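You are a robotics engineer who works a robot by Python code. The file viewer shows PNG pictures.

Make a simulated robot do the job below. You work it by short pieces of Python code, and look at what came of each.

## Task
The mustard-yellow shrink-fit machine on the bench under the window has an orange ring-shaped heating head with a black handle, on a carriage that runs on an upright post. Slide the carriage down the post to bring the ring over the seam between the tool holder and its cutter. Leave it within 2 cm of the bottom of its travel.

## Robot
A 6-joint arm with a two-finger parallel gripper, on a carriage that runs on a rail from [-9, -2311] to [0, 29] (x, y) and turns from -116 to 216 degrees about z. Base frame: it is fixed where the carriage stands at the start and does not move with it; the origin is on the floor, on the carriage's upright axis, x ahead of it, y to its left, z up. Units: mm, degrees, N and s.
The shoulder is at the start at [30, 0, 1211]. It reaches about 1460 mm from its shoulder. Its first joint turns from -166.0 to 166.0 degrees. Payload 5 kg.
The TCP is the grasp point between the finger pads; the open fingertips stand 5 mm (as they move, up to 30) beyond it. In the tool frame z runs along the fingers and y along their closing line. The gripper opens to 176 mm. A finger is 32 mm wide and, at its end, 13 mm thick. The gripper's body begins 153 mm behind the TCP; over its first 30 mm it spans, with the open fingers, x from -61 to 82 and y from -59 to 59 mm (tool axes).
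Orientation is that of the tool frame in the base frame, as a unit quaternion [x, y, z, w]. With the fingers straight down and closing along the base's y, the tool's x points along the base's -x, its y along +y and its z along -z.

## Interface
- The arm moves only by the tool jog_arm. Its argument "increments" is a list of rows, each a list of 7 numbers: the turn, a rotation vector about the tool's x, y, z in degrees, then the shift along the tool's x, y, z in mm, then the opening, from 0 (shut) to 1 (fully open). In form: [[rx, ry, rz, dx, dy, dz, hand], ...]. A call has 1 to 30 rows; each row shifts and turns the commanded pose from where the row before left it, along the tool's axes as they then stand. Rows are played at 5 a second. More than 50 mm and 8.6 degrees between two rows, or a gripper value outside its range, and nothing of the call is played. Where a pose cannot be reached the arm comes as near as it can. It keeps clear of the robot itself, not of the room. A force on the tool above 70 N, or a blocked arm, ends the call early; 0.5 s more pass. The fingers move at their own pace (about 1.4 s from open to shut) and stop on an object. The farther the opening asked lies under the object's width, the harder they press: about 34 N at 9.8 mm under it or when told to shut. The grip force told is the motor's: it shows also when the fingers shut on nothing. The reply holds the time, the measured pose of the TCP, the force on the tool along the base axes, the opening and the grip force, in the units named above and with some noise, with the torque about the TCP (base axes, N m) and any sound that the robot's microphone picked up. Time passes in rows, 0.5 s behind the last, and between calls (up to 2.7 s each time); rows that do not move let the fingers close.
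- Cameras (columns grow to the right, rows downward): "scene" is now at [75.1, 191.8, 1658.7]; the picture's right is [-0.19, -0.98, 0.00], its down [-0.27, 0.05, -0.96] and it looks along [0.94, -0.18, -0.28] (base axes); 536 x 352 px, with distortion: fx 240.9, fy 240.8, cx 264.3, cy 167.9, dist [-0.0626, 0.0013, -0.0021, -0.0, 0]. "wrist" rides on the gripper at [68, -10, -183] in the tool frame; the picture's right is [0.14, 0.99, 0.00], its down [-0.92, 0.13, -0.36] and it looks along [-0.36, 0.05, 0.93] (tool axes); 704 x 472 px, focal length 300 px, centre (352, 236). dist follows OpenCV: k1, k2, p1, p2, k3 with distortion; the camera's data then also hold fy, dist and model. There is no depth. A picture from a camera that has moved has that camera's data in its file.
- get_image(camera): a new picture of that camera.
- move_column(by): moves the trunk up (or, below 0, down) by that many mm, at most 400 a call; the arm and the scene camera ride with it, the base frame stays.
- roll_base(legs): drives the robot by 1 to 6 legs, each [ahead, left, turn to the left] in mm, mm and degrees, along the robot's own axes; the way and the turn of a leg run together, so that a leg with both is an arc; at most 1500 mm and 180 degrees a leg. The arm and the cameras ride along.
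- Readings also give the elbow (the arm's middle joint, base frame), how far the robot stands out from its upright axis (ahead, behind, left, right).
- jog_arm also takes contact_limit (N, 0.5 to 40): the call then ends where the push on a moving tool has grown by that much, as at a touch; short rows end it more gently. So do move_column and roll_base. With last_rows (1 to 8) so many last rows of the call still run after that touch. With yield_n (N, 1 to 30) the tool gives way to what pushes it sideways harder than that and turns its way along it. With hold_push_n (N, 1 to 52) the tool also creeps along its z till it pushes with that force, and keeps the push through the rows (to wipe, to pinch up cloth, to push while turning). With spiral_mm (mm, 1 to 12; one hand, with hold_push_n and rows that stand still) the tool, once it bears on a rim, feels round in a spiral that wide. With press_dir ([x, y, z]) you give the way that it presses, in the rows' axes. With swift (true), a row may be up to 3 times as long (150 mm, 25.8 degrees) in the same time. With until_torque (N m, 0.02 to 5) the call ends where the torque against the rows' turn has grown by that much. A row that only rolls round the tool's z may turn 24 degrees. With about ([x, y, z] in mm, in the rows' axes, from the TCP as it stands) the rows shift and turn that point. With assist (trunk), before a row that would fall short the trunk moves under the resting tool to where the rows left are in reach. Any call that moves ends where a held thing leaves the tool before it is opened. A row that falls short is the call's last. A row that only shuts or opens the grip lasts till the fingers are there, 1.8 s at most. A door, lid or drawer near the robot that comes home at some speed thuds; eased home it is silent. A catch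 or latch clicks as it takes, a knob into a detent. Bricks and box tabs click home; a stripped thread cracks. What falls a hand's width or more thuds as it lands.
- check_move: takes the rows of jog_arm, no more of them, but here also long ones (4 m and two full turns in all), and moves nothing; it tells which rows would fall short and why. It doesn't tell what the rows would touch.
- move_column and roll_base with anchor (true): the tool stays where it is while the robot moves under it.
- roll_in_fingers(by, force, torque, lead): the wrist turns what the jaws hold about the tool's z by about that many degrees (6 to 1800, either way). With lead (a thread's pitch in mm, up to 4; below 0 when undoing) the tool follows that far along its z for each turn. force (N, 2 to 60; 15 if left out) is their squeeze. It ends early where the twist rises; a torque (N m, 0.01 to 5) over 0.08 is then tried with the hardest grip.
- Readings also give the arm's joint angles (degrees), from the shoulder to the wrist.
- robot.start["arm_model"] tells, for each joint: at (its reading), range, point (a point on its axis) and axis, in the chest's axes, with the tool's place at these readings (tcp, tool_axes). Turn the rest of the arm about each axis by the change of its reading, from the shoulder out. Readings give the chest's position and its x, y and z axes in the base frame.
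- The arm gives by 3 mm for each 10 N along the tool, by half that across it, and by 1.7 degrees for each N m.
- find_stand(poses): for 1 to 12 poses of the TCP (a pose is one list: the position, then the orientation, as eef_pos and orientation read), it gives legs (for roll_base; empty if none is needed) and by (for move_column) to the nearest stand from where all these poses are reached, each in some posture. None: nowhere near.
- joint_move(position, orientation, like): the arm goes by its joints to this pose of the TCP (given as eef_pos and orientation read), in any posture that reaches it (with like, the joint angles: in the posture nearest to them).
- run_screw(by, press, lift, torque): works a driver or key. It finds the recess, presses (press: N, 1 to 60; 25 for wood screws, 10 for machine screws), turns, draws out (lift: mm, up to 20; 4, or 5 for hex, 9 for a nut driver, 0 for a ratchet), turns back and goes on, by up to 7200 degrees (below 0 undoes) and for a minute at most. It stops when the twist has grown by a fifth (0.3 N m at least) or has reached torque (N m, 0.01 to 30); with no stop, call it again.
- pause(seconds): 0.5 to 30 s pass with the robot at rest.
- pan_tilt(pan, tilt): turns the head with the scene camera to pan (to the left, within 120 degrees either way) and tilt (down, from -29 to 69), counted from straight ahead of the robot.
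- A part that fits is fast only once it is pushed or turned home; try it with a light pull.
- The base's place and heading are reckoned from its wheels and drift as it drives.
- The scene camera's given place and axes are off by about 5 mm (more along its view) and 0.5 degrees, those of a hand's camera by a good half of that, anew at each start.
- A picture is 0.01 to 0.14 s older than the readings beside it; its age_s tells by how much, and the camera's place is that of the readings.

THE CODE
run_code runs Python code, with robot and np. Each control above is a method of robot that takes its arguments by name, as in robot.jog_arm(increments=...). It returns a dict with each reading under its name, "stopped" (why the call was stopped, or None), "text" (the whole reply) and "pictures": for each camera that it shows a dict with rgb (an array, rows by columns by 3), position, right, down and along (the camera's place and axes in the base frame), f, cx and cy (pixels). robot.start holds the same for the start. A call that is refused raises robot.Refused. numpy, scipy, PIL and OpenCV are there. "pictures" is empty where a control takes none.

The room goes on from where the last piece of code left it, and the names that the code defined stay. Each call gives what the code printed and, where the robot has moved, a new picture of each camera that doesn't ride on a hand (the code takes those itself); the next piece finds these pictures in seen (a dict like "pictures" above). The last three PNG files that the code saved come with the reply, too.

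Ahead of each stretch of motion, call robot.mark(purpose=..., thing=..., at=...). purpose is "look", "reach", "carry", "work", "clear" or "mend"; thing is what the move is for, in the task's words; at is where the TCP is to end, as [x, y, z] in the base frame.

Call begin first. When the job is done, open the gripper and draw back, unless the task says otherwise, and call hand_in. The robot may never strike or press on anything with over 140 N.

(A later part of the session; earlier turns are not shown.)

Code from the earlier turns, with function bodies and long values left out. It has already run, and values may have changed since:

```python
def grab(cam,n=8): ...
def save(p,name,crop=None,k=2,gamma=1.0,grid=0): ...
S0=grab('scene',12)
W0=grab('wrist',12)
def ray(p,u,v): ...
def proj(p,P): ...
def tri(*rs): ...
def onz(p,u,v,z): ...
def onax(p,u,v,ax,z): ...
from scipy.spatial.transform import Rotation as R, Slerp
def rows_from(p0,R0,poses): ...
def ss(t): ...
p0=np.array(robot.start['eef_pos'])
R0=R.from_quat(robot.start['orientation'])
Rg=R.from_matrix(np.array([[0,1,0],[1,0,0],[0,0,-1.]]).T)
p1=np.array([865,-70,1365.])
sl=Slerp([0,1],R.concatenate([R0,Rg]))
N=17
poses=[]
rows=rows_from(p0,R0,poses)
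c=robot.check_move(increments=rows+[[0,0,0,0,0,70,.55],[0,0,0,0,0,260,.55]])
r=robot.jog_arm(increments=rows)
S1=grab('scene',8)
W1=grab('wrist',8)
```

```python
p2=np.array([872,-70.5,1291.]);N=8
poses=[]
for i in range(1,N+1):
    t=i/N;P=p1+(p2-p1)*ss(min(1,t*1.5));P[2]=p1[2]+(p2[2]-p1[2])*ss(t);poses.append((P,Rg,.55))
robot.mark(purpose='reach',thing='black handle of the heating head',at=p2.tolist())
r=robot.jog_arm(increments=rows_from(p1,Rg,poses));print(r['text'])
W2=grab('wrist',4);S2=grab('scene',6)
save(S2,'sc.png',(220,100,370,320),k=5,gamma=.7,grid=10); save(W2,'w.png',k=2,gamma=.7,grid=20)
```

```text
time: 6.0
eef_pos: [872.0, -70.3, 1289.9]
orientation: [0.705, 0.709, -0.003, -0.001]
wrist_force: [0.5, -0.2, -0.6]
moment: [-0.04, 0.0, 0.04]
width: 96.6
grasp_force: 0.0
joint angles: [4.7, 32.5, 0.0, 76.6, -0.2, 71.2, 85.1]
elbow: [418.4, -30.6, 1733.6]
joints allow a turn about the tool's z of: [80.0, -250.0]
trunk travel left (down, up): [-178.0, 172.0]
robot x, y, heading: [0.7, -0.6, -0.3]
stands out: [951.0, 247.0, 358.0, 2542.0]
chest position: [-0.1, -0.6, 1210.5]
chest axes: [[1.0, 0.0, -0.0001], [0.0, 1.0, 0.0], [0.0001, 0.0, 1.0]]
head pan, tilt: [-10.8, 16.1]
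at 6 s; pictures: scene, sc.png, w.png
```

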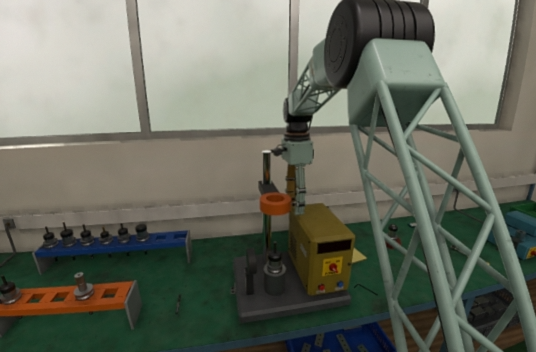

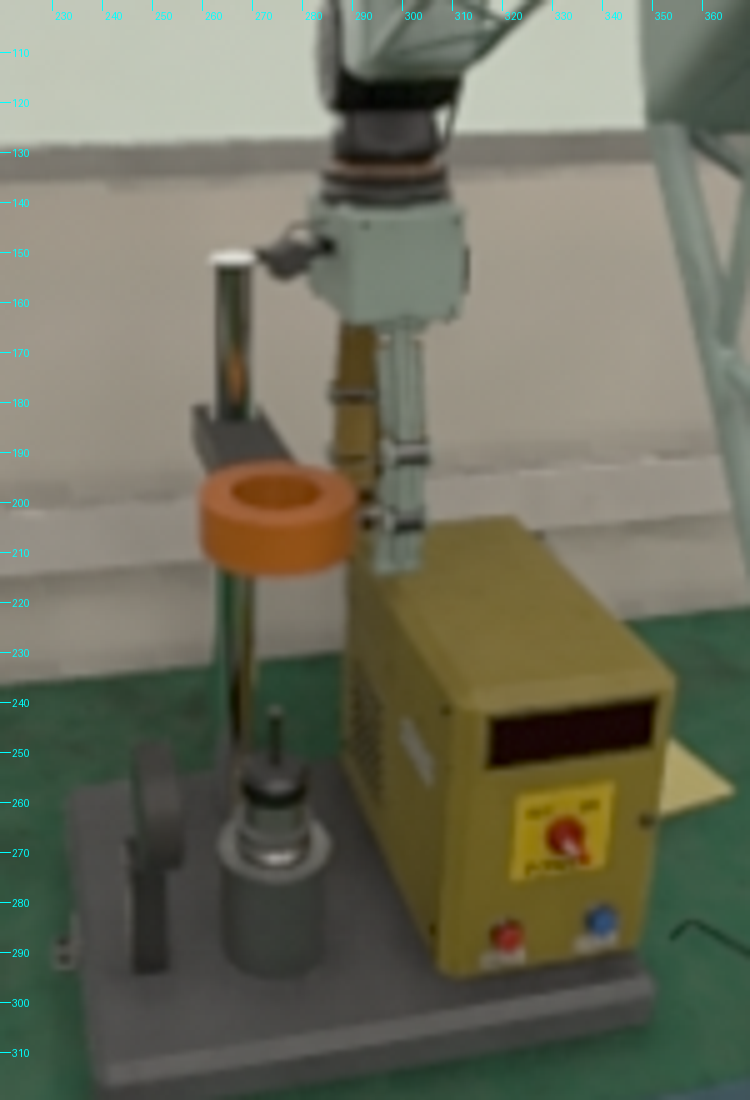

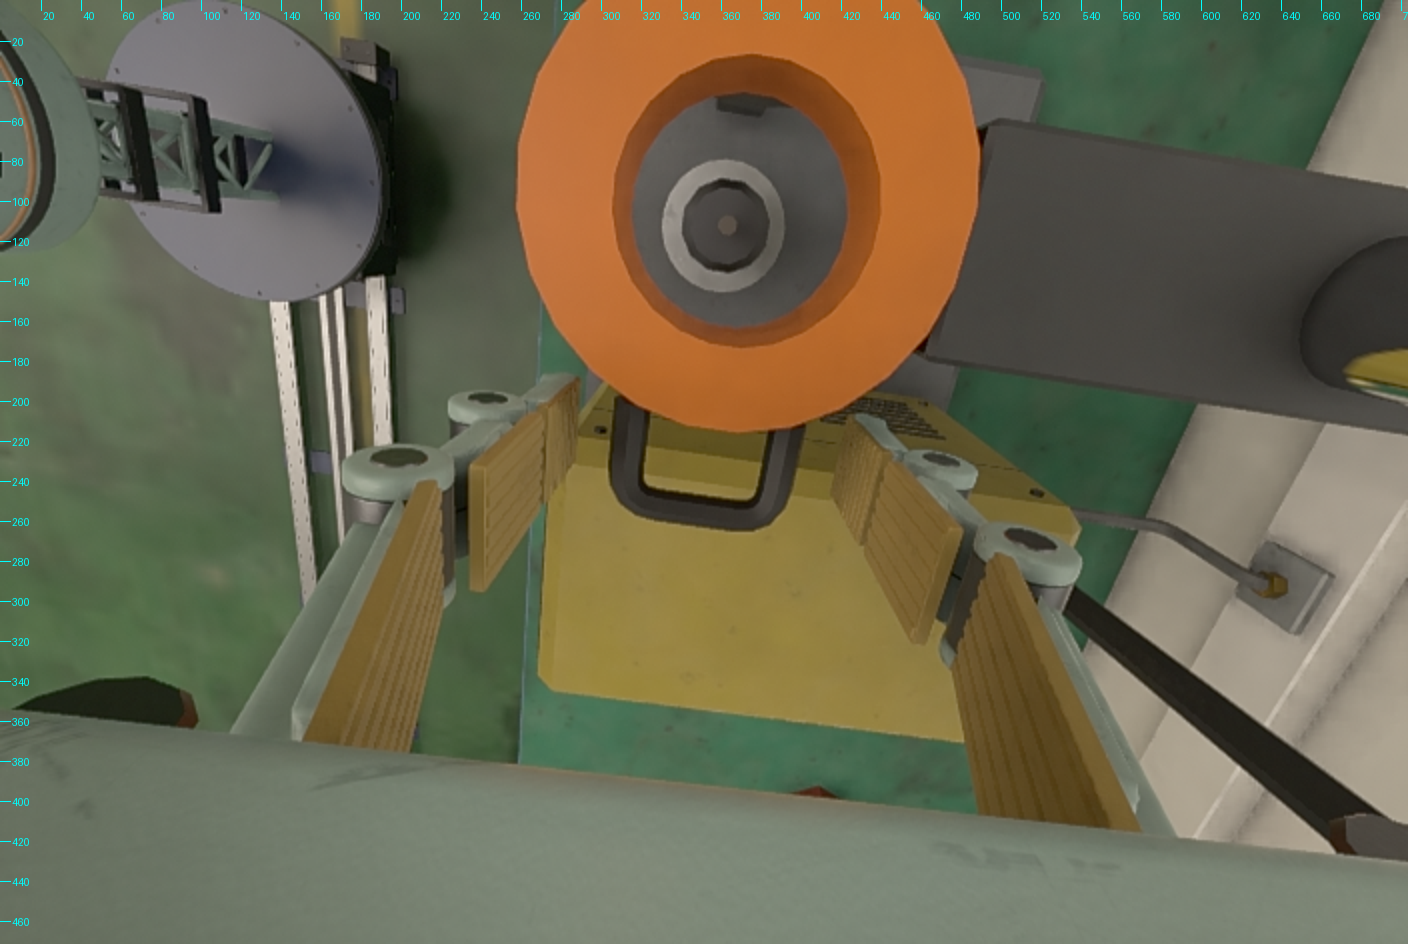

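```python
print(W2['position'])
a=tri(ray(W2,321.5,242.5),ray(W1,338.5,212.5),ray(W0,343,248.5));b=tri(ray(W2,377,250.5),ray(W1,380,217.5),ray(W0,339.8,275));print(a,b)
print(tri(ray(W2,321.5,242.5),ray(W1,338.5,212.5)),tri(ray(W2,377,250.5),ray(W1,380,217.5)))
print(onz(W2,305,225,1286),onz(W2,398.5,236,1286))
mid=(a[0]+b[0])/2
if abs(mid[0]-872)<3 and 1275<mid[2]<1298:
    r=robot.jog_arm(increments=[[0,0,0,0,0,0,0.2],[0,0,0,0,0,0,0.2]]);print(r['text'])
    W3=grab('wrist',4);save(W3,'w.png',k=2,gamma=.7,grid=20)
```

```text
[ 8.6170e+02 -4.0000e-01  1.4725e+03]
(array([ 852.1,  -80.8, 1283.9]), [0.6, 1.9, 1.8]) (array([ 890.2,  -80.6, 1283.3]), [1.2, 2.2, 2.7])
(array([ 852.7,  -81.1, 1285.2]), [1.1, 1.1]) (array([ 890.7,  -80.6, 1286.1]), [1.1, 1.1])
[ 839.7  -69.5 1286. ] [ 902.   -68.2 1286. ]
time: 6.9
eef_pos: [870.3, -70.1, 1289.9]
orientation: [0.708, 0.706, -0.004, -0.001]
wrist_force: [-0.5, 0.5, -0.2]
mean force: [-3.66, -0.09, 0.94]
moment: [0.07, -0.73, -0.1]
width: 60.8
grasp_force: 33.3
joint angles: [4.7, 32.4, 0.0, 76.8, -0.2, 71.2, 85.5]
elbow: [415.3, -28.4, 1733.9]
joints allow a turn about the tool's z of: [80.0, -250.0]
trunk travel left (down, up): [-178.0, 172.0]
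robot x, y, heading: [0.7, -0.6, -0.3]
stands out: [930.0, 247.0, 358.0, 2542.0]
chest position: [-0.6, -0.6, 1210.4]
chest axes: [[1.0, 0.0, 0.0004], [0.0, 1.0, 0.0], [-0.0004, 0.0, 1.0]]
head pan, tilt: [-10.8, 16.1]
at 7 s; pictures: scene, w.png
```

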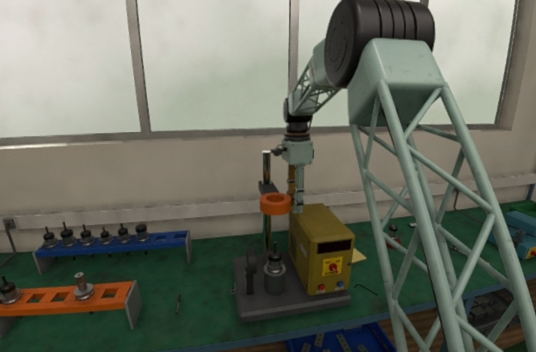

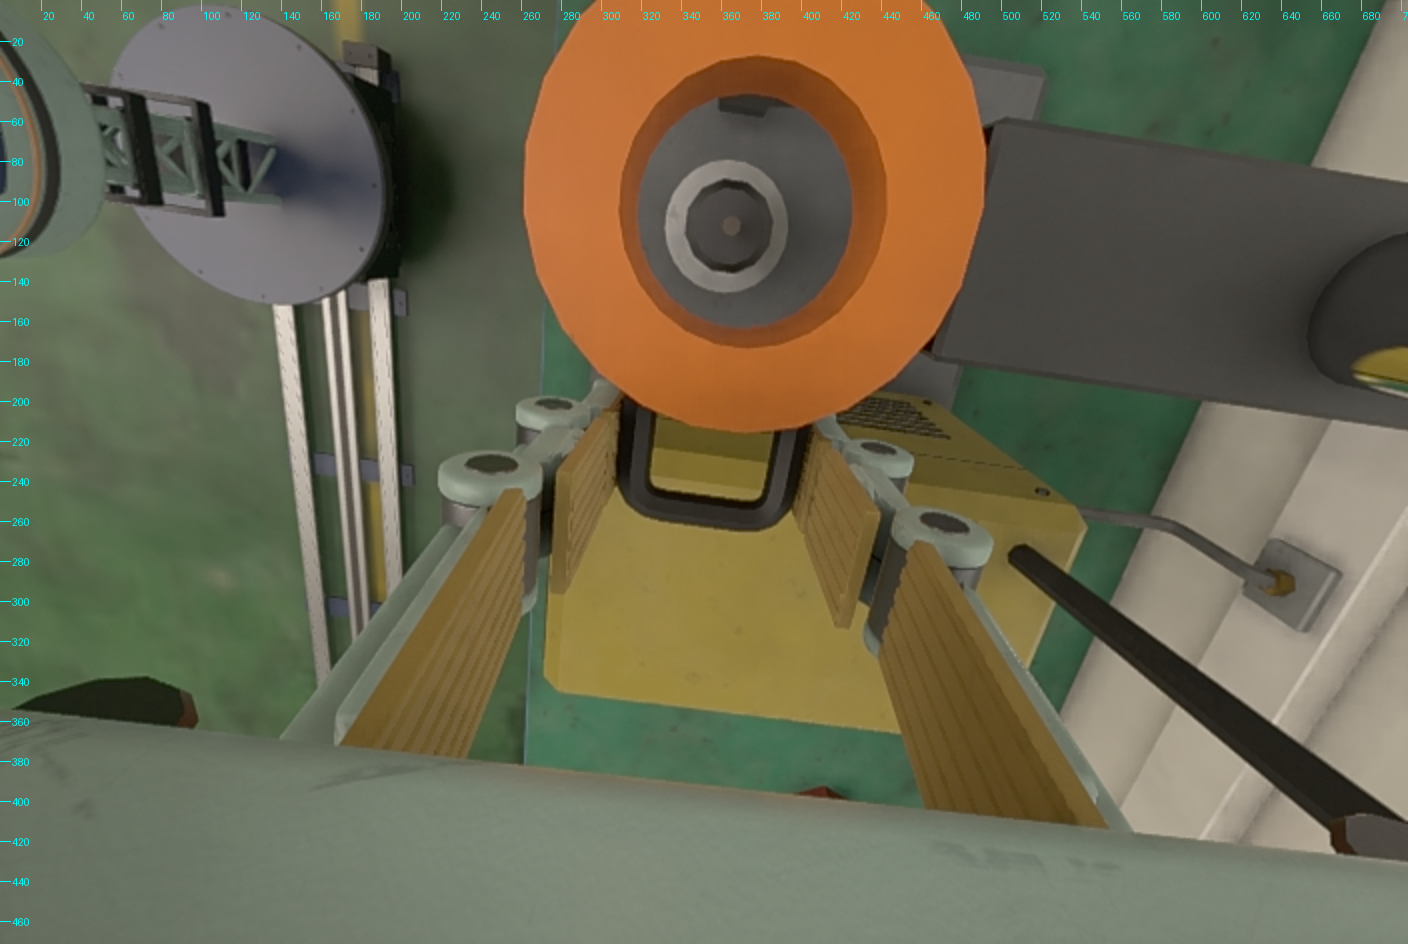

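```python
robot.mark(purpose='work',thing='carriage with the heating head, by its black handle',at=[870.5,-70.5,1078])
dz=[4,10,16,20,20,20,20,20,16,10,4]
rows=[[0,0,0,0,(-0.5 if i<3 else 0),d,0.2] for i,d in enumerate(dz)]
r=robot.jog_arm(increments=rows,contact_limit=35);print(r['stopped']);print(r['text'])
W4=grab('wrist',4);S4=grab('scene',6)
save(S4,'sc.png',(220,100,370,320),k=5,gamma=.7,grid=10); save(W4,'w.png',k=2,gamma=.7,grid=20)
```

```text
None
time: 14.1
eef_pos: [869.0, -68.8, 1130.4]
orientation: [0.708, 0.706, -0.005, -0.003]
wrist_force: [-6.0, 0.6, 5.1]
moment: [-0.22, 0.59, -0.2]
width: 60.8
grasp_force: 33.0
joint angles: [4.7, 37.9, 0.0, 87.0, -0.3, 55.6, 85.6]
elbow: [463.7, -34.8, 1694.0]
joints allow a turn about the tool's z of: [80.0, -250.0]
trunk travel left (down, up): [-178.0, 172.0]
robot x, y, heading: [0.7, -0.6, -0.3]
stands out: [931.0, 247.0, 358.0, 2542.0]
chest position: [-0.4, -0.6, 1210.4]
chest axes: [[1.0, 0.0, 0.0002], [0.0, 1.0, 0.0], [-0.0002, 0.0, 1.0]]
head pan, tilt: [-10.8, 16.1]
at 14 s; pictures: scene, sc.png, w.png
```

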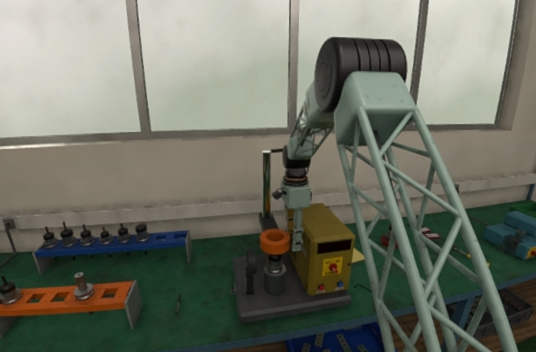

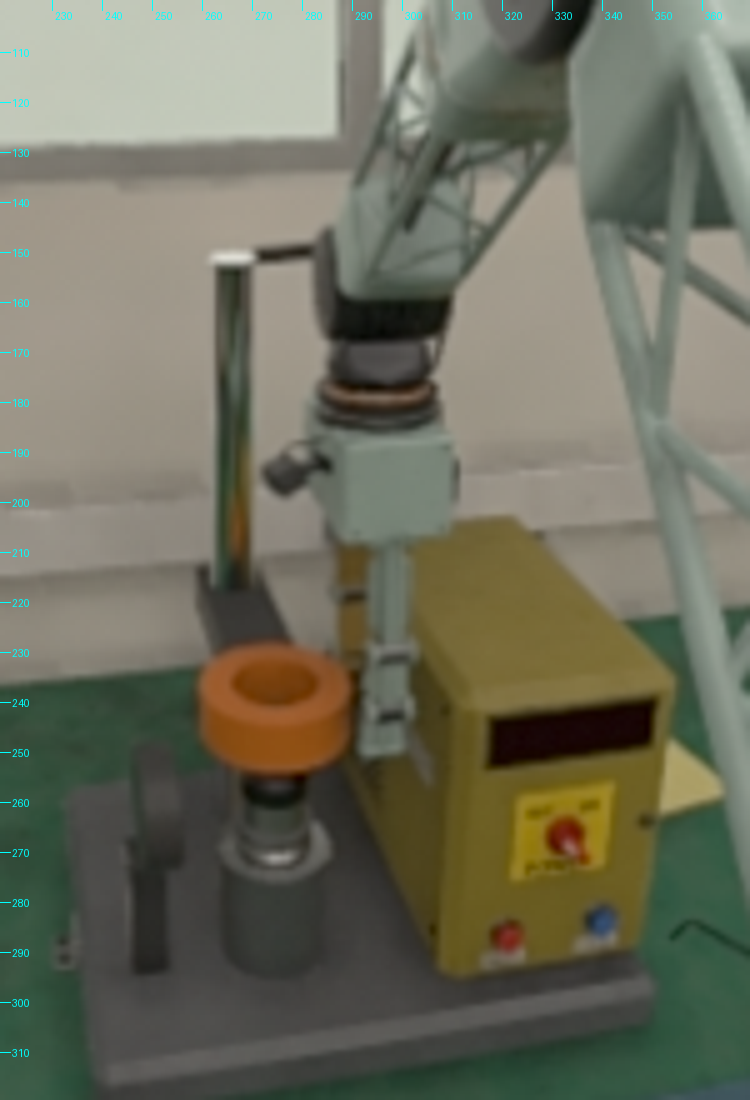

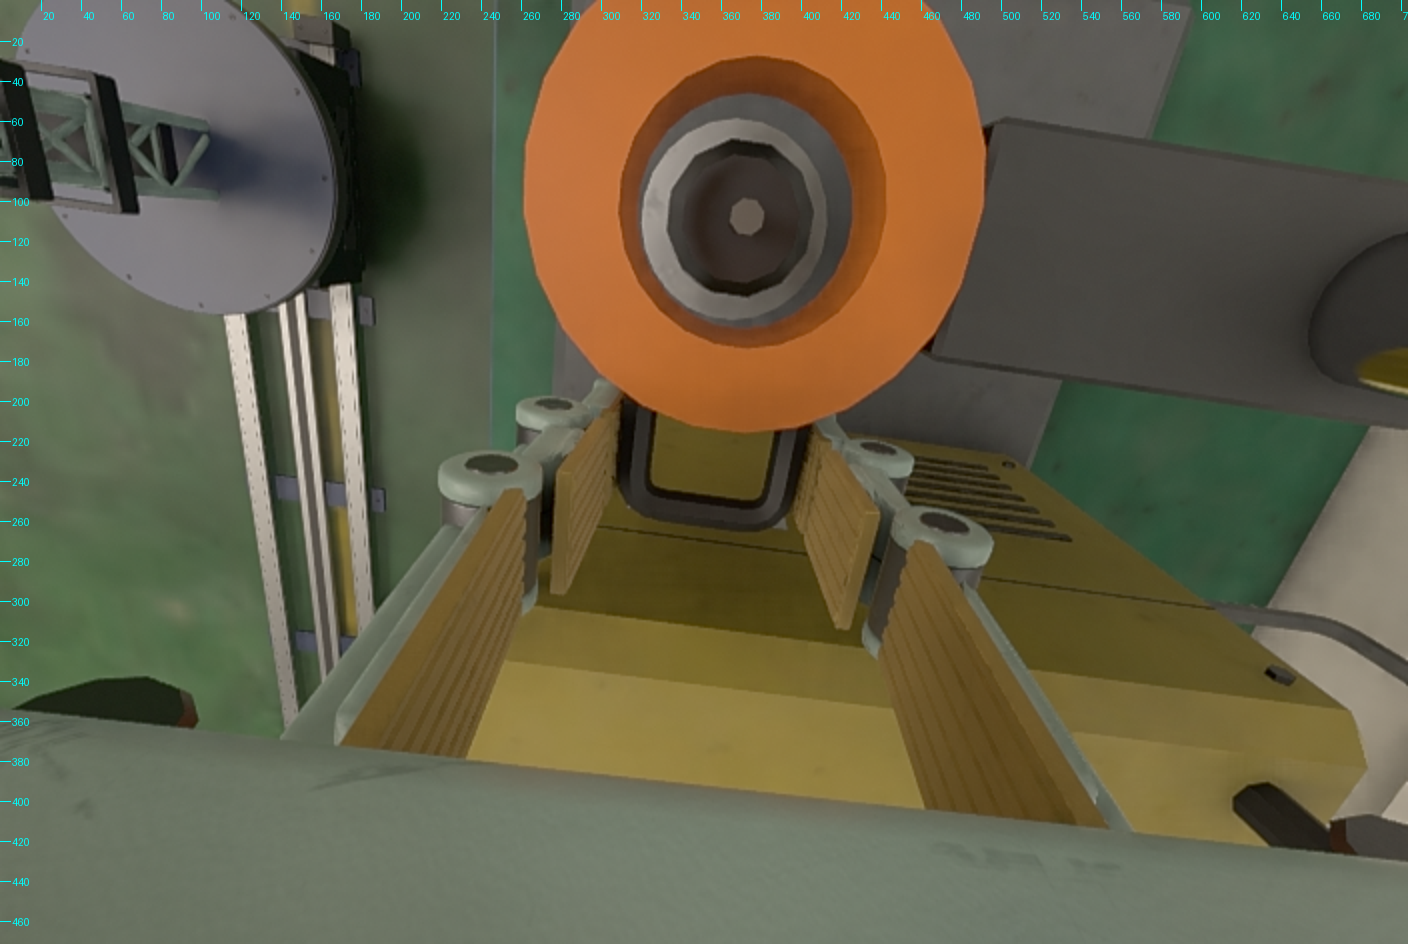

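```python
dz=[3,5,5,5,5,5,5,4,4,4]+[3]*12
rows=[[0,0,0,0,0,d,0.2] for d in dz]
r=robot.jog_arm(increments=rows,contact_limit=12);print(r['stopped']);print(r['text'])
W5=grab('wrist',4);S5=grab('scene',6)
save(S5,'sc.png',(220,100,370,320),k=5,gamma=.7,grid=10); save(W5,'w.png',k=2,gamma=.7,grid=20)
```

```text
stopped in row 11: the force on the tool changed by as much as was asked; the commanded pose now lies on the row's line, as far along as the tool got
time: 16.9
eef_pos: [870.1, -69.9, 1090.9]
orientation: [0.708, 0.706, -0.005, -0.003]
wrist_force: [-4.3, 0.7, -0.3]
moment: [-0.16, 0.95, 0.11]
width: 60.8
grasp_force: 33.7
joint angles: [4.7, 39.8, 0.0, 88.8, -0.3, 52.1, 85.6]
elbow: [480.7, -39.5, 1681.0]
joints allow a turn about the tool's z of: [80.0, -250.0]
trunk travel left (down, up): [-178.0, 172.0]
robot x, y, heading: [0.7, -0.6, -0.3]
stands out: [932.0, 247.0, 358.0, 2542.0]
chest position: [-0.4, -0.6, 1210.4]
chest axes: [[1.0, 0.0, 0.0002], [0.0, 1.0, 0.0], [-0.0002, 0.0, 1.0]]
head pan, tilt: [-10.8, 16.1]
stopped in row 11: the force on the tool changed by as much as was asked; the commanded pose now lies on the row's line, as far along as the tool got
at 17 s; pictures: scene, sc.png, w.png
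```

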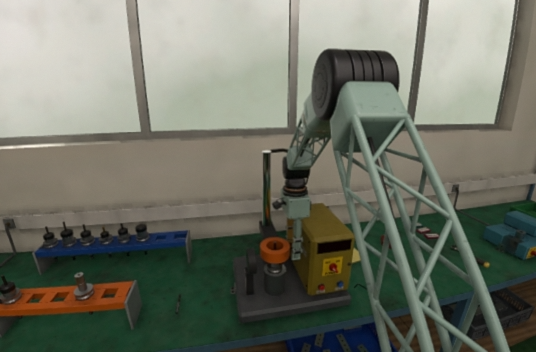

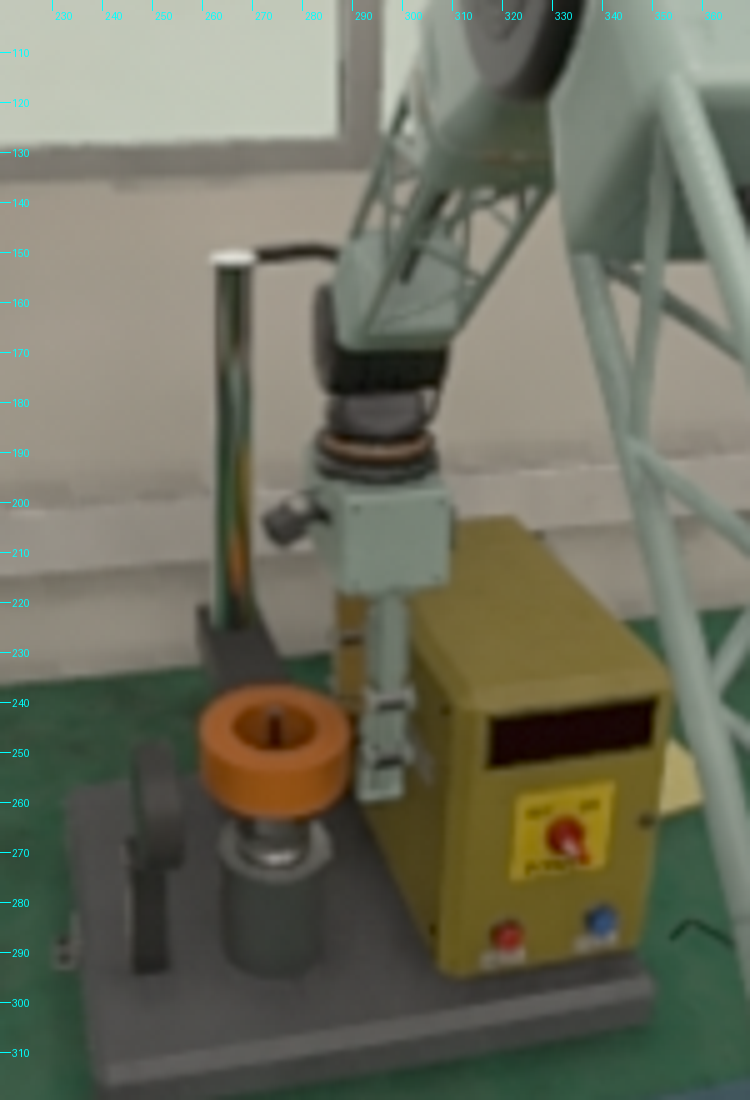

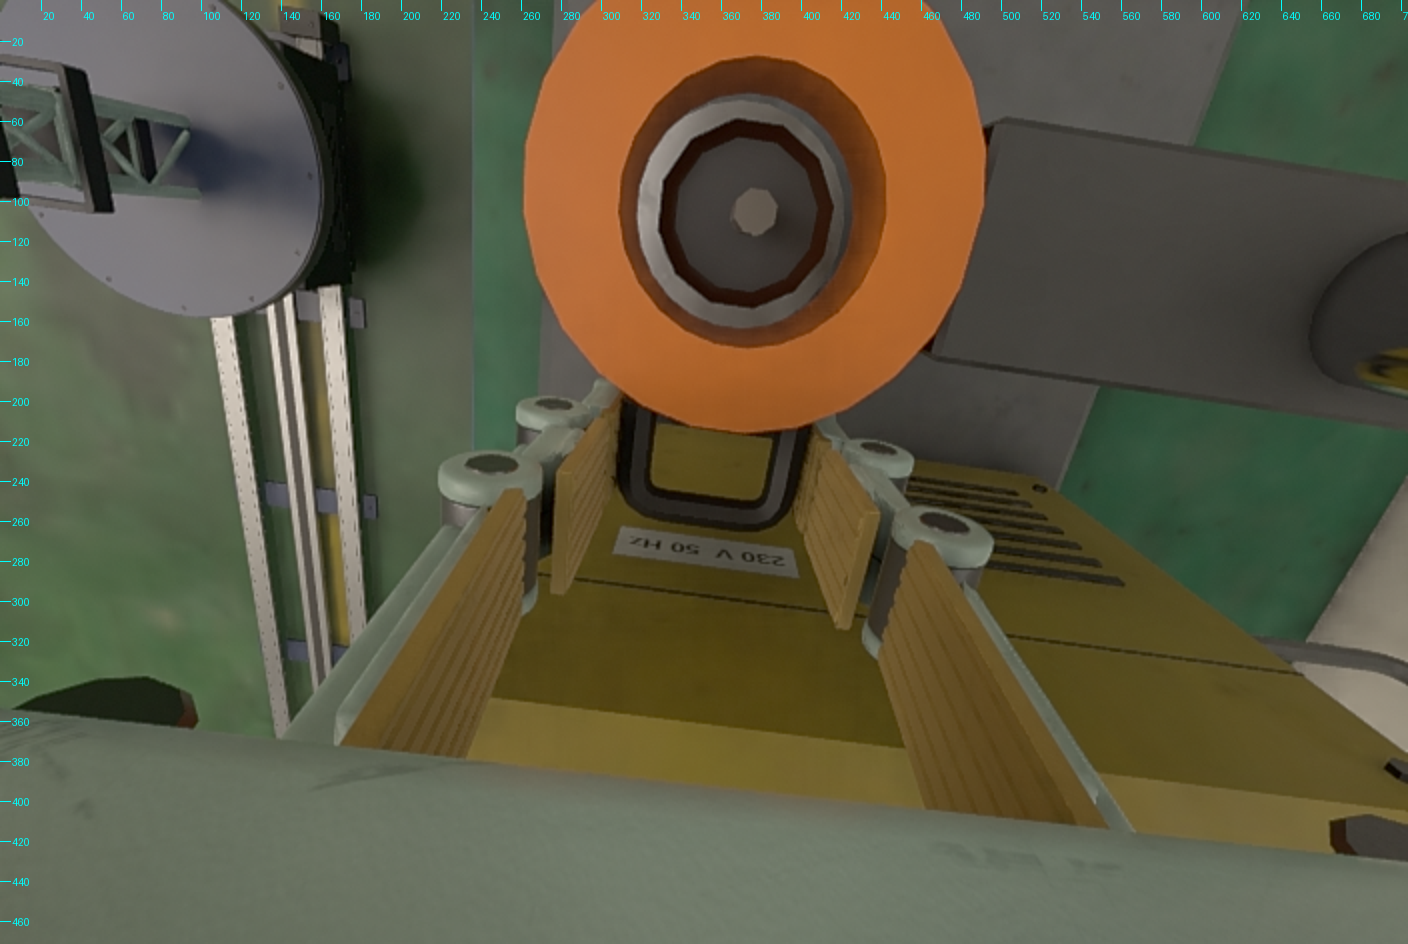

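```python
robot.mark(purpose='work',thing='carriage, pressed home on its bottom stop',at=[870,-70,1090])
r=robot.jog_arm(increments=[[0,0,0,0,0,2,0.2]]*5,contact_limit=25);print(r['stopped']);print(r['text'])
W6=grab('wrist',4);save(W6,'w.png',k=2,gamma=.7,grid=20)
```

```text
stopped in row 5: the force on the tool changed by as much as was asked; the commanded pose now lies on the row's line, as far along as the tool got
time: 18.4
eef_pos: [870.1, -69.9, 1091.0]
orientation: [0.708, 0.706, -0.005, -0.003]
wrist_force: [-4.5, 0.3, 3.2]
moment: [-0.08, -0.55, -0.4]
width: 60.8
grasp_force: 33.5
joint angles: [4.7, 39.8, 0.0, 88.6, -0.3, 52.2, 85.6]
elbow: [479.8, -36.3, 1679.6]
joints allow a turn about the tool's z of: [80.0, -250.0]
trunk travel left (down, up): [-178.0, 172.0]
robot x, y, heading: [0.7, -0.6, -0.3]
stands out: [933.0, 247.0, 358.0, 2542.0]
chest position: [-0.6, -0.6, 1210.4]
chest axes: [[1.0, 0.0, 0.0003], [0.0, 1.0, 0.0], [-0.0003, 0.0, 1.0]]
head pan, tilt: [-10.8, 16.1]
stopped in row 5: the force on the tool changed by as much as was asked; the commanded pose now lies on the row's line, as far along as the tool got
at 18 s; pictures: scene, w.png
```

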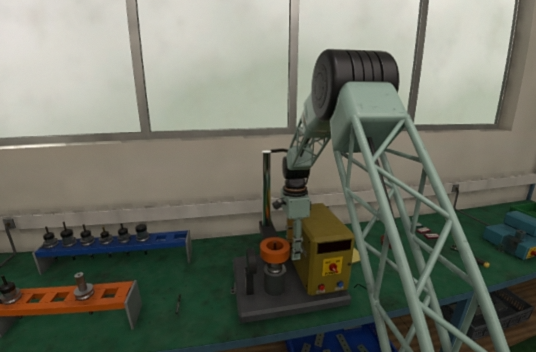

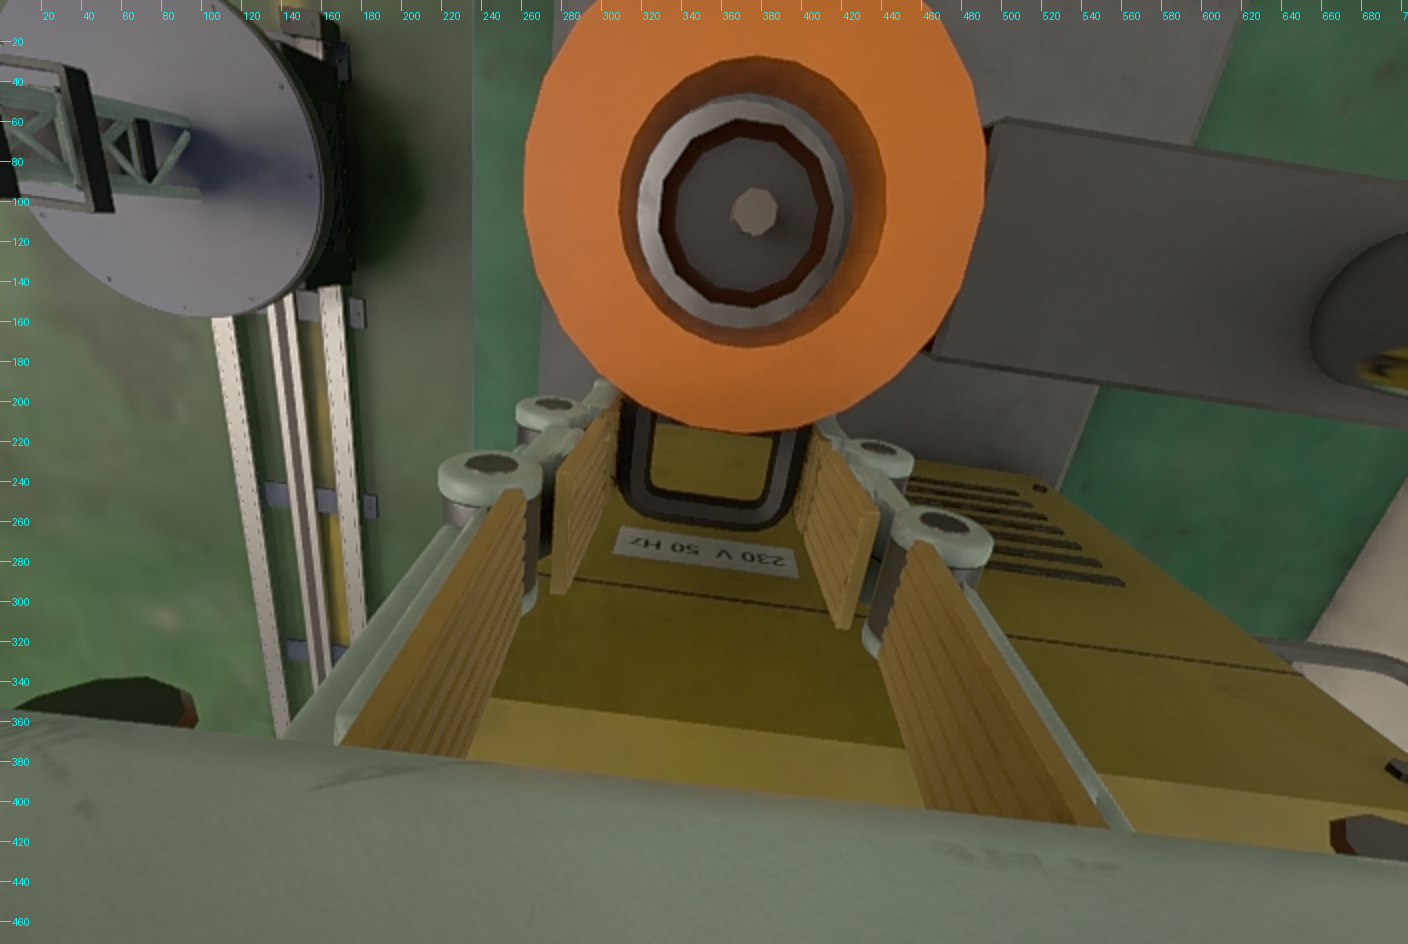

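```python
pa=np.array([870.3,-70,1091.]);pb=np.array([790,-70,1340.])
robot.mark(purpose='clear',thing='black handle of the heating head',at=pb.tolist())
N=13;poses=[]
for i in range(1,N+1):
    t=i/N;u=ss(max(0,(t-.45)/.55));P=pa+(pb-pa)*u;P[2]=pa[2]+(pb[2]-pa[2])*ss(t);poses.append((P,Rg,.55+.45*u))
r=robot.jog_arm(increments=[[0,0,0,0,0,0,.55]]);print(r['width'],r['wrist_force'],r['eef_pos'])
if r['width']>85:
    r=robot.jog_arm(increments=rows_from(pa,Rg,poses));print(r['stopped']);print(r['text'])
W7=grab('wrist',4);S7=grab('scene',8)
def ringc(p):
    a=p['rgb'][185:275,250:295];m=(a[...,0]>1.7*a[...,1])&(a[...,0]>70);v,u=np.nonzero(m);return u.mean()+250,v.mean()+185,m.sum()
print(ringc(S0),ringc(S5),ringc(S7))
save(S7,'sc.png',(220,100,370,320),k=5,gamma=.7,grid=10); save(W7,'w.png',k=2,gamma=.7,grid=20)
```

```text
97.4 [-0.2, -0.3, 0.7] [870.2, -69.9, 1091.1]
None
time: 23.1
eef_pos: [788.9, -69.7, 1340.1]
orientation: [0.708, 0.706, 0.003, 0.001]
wrist_force: [-0.8, 0.4, 0.4]
moment: [-0.04, -0.05, 0.0]
width: 175.6
grasp_force: 0.1
joint angles: [5.3, 23.7, 0.0, 85.9, 0.1, 70.1, 84.8]
elbow: [331.4, -26.0, 1785.3]
joints allow a turn about the tool's z of: [80.0, -250.0]
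trunk travel left (down, up): [-178.0, 172.0]
robot x, y, heading: [0.7, -0.6, -0.3]
stands out: [909.0, 247.0, 358.0, 2542.0]
chest position: [-0.4, -0.6, 1210.5]
chest axes: [[1.0, 0.0, 0.0002], [0.0, 1.0, 0.0], [-0.0002, 0.0, 1.0]]
head pan, tilt: [-10.8, 16.1]
(np.float64(275.21160409556313), np.float64(203.5631399317406), np.int64(586)) (np.float64(274.4911347517731), np.float64(250.06028368794327), np.int64(564)) (np.float64(274.47569444444446), np.float64(250.046875), np.int64(576))
at 23 s; pictures: scene, sc.png, w.png
```

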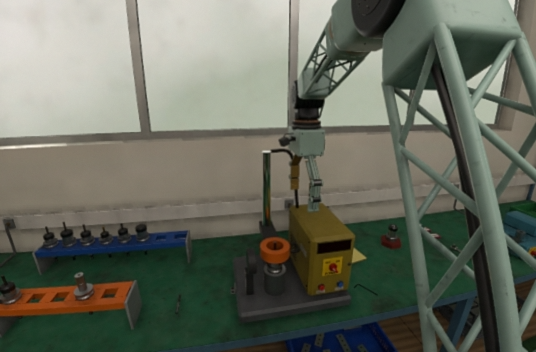

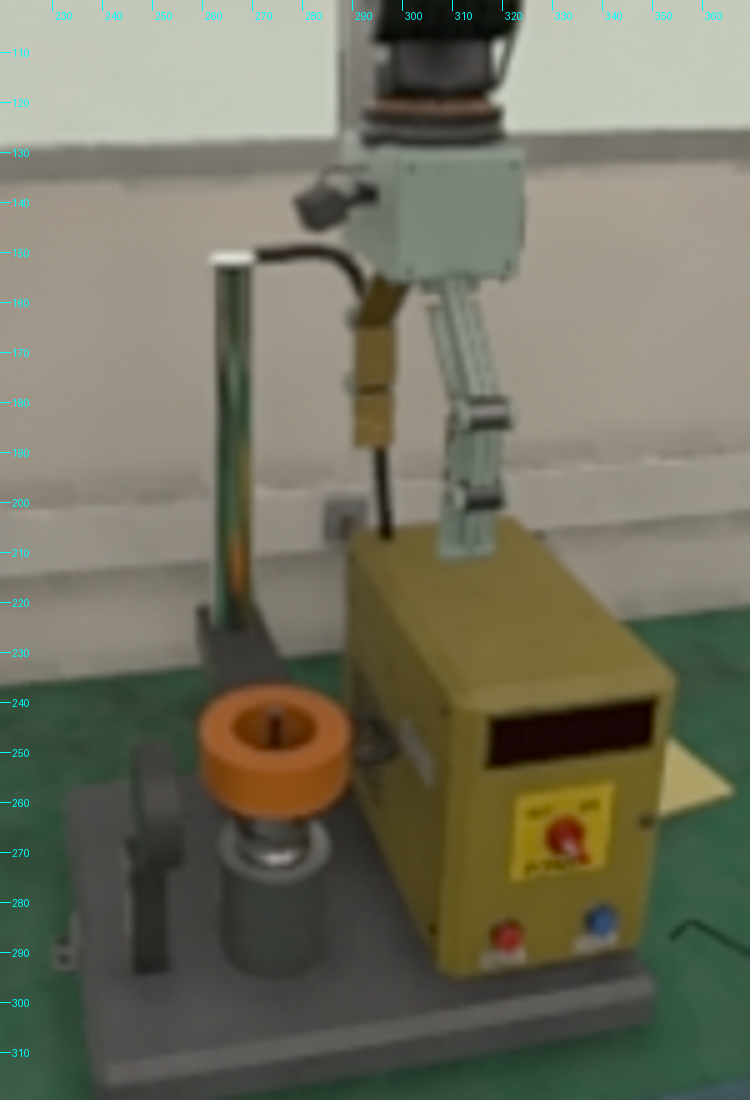

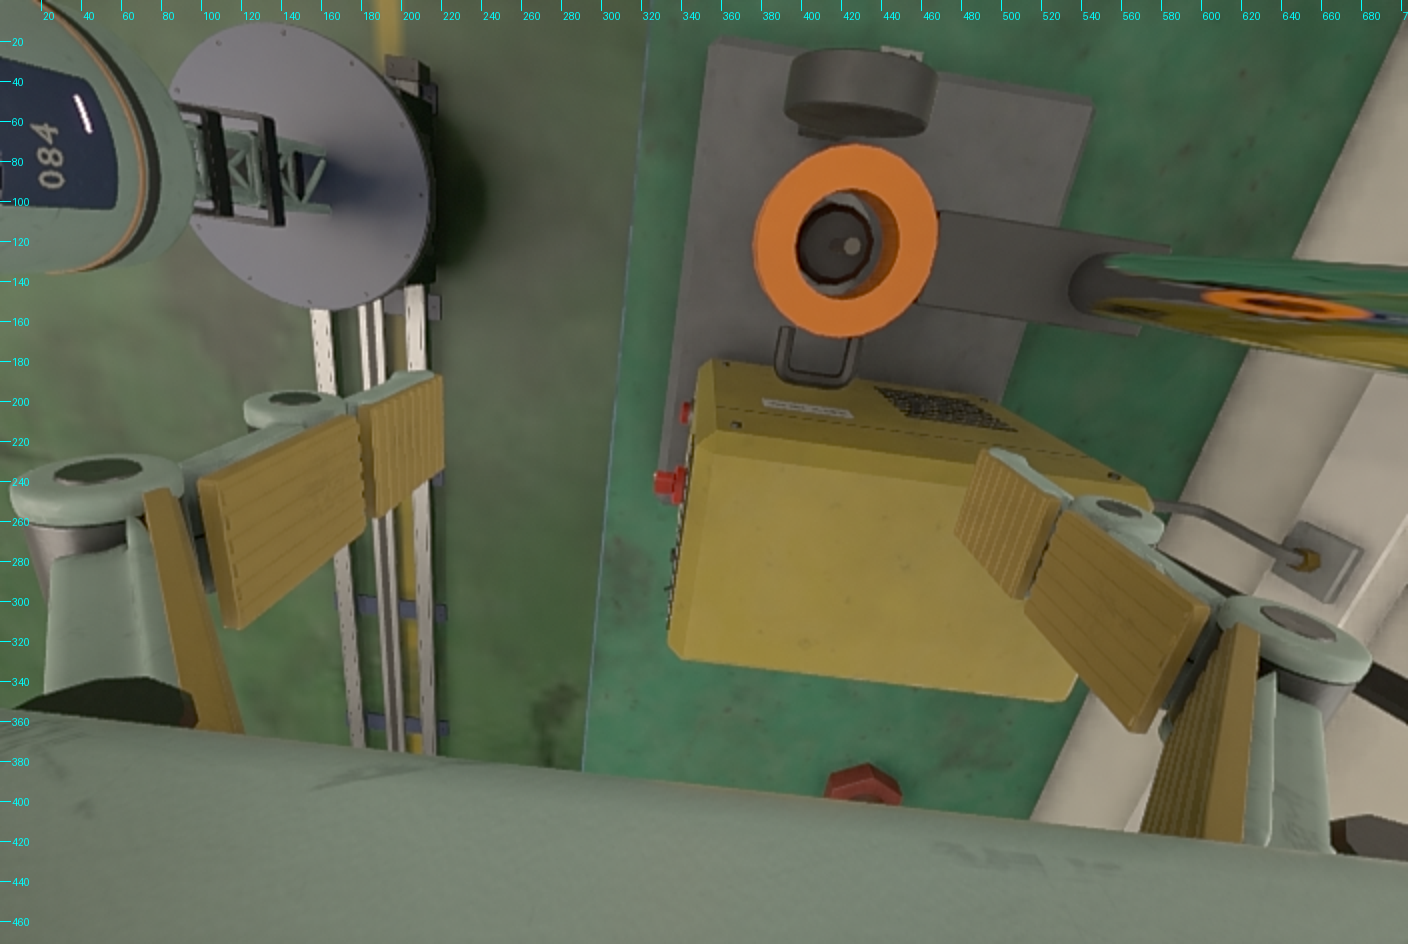

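Request:
hand_in()

```text
Handed in.
```

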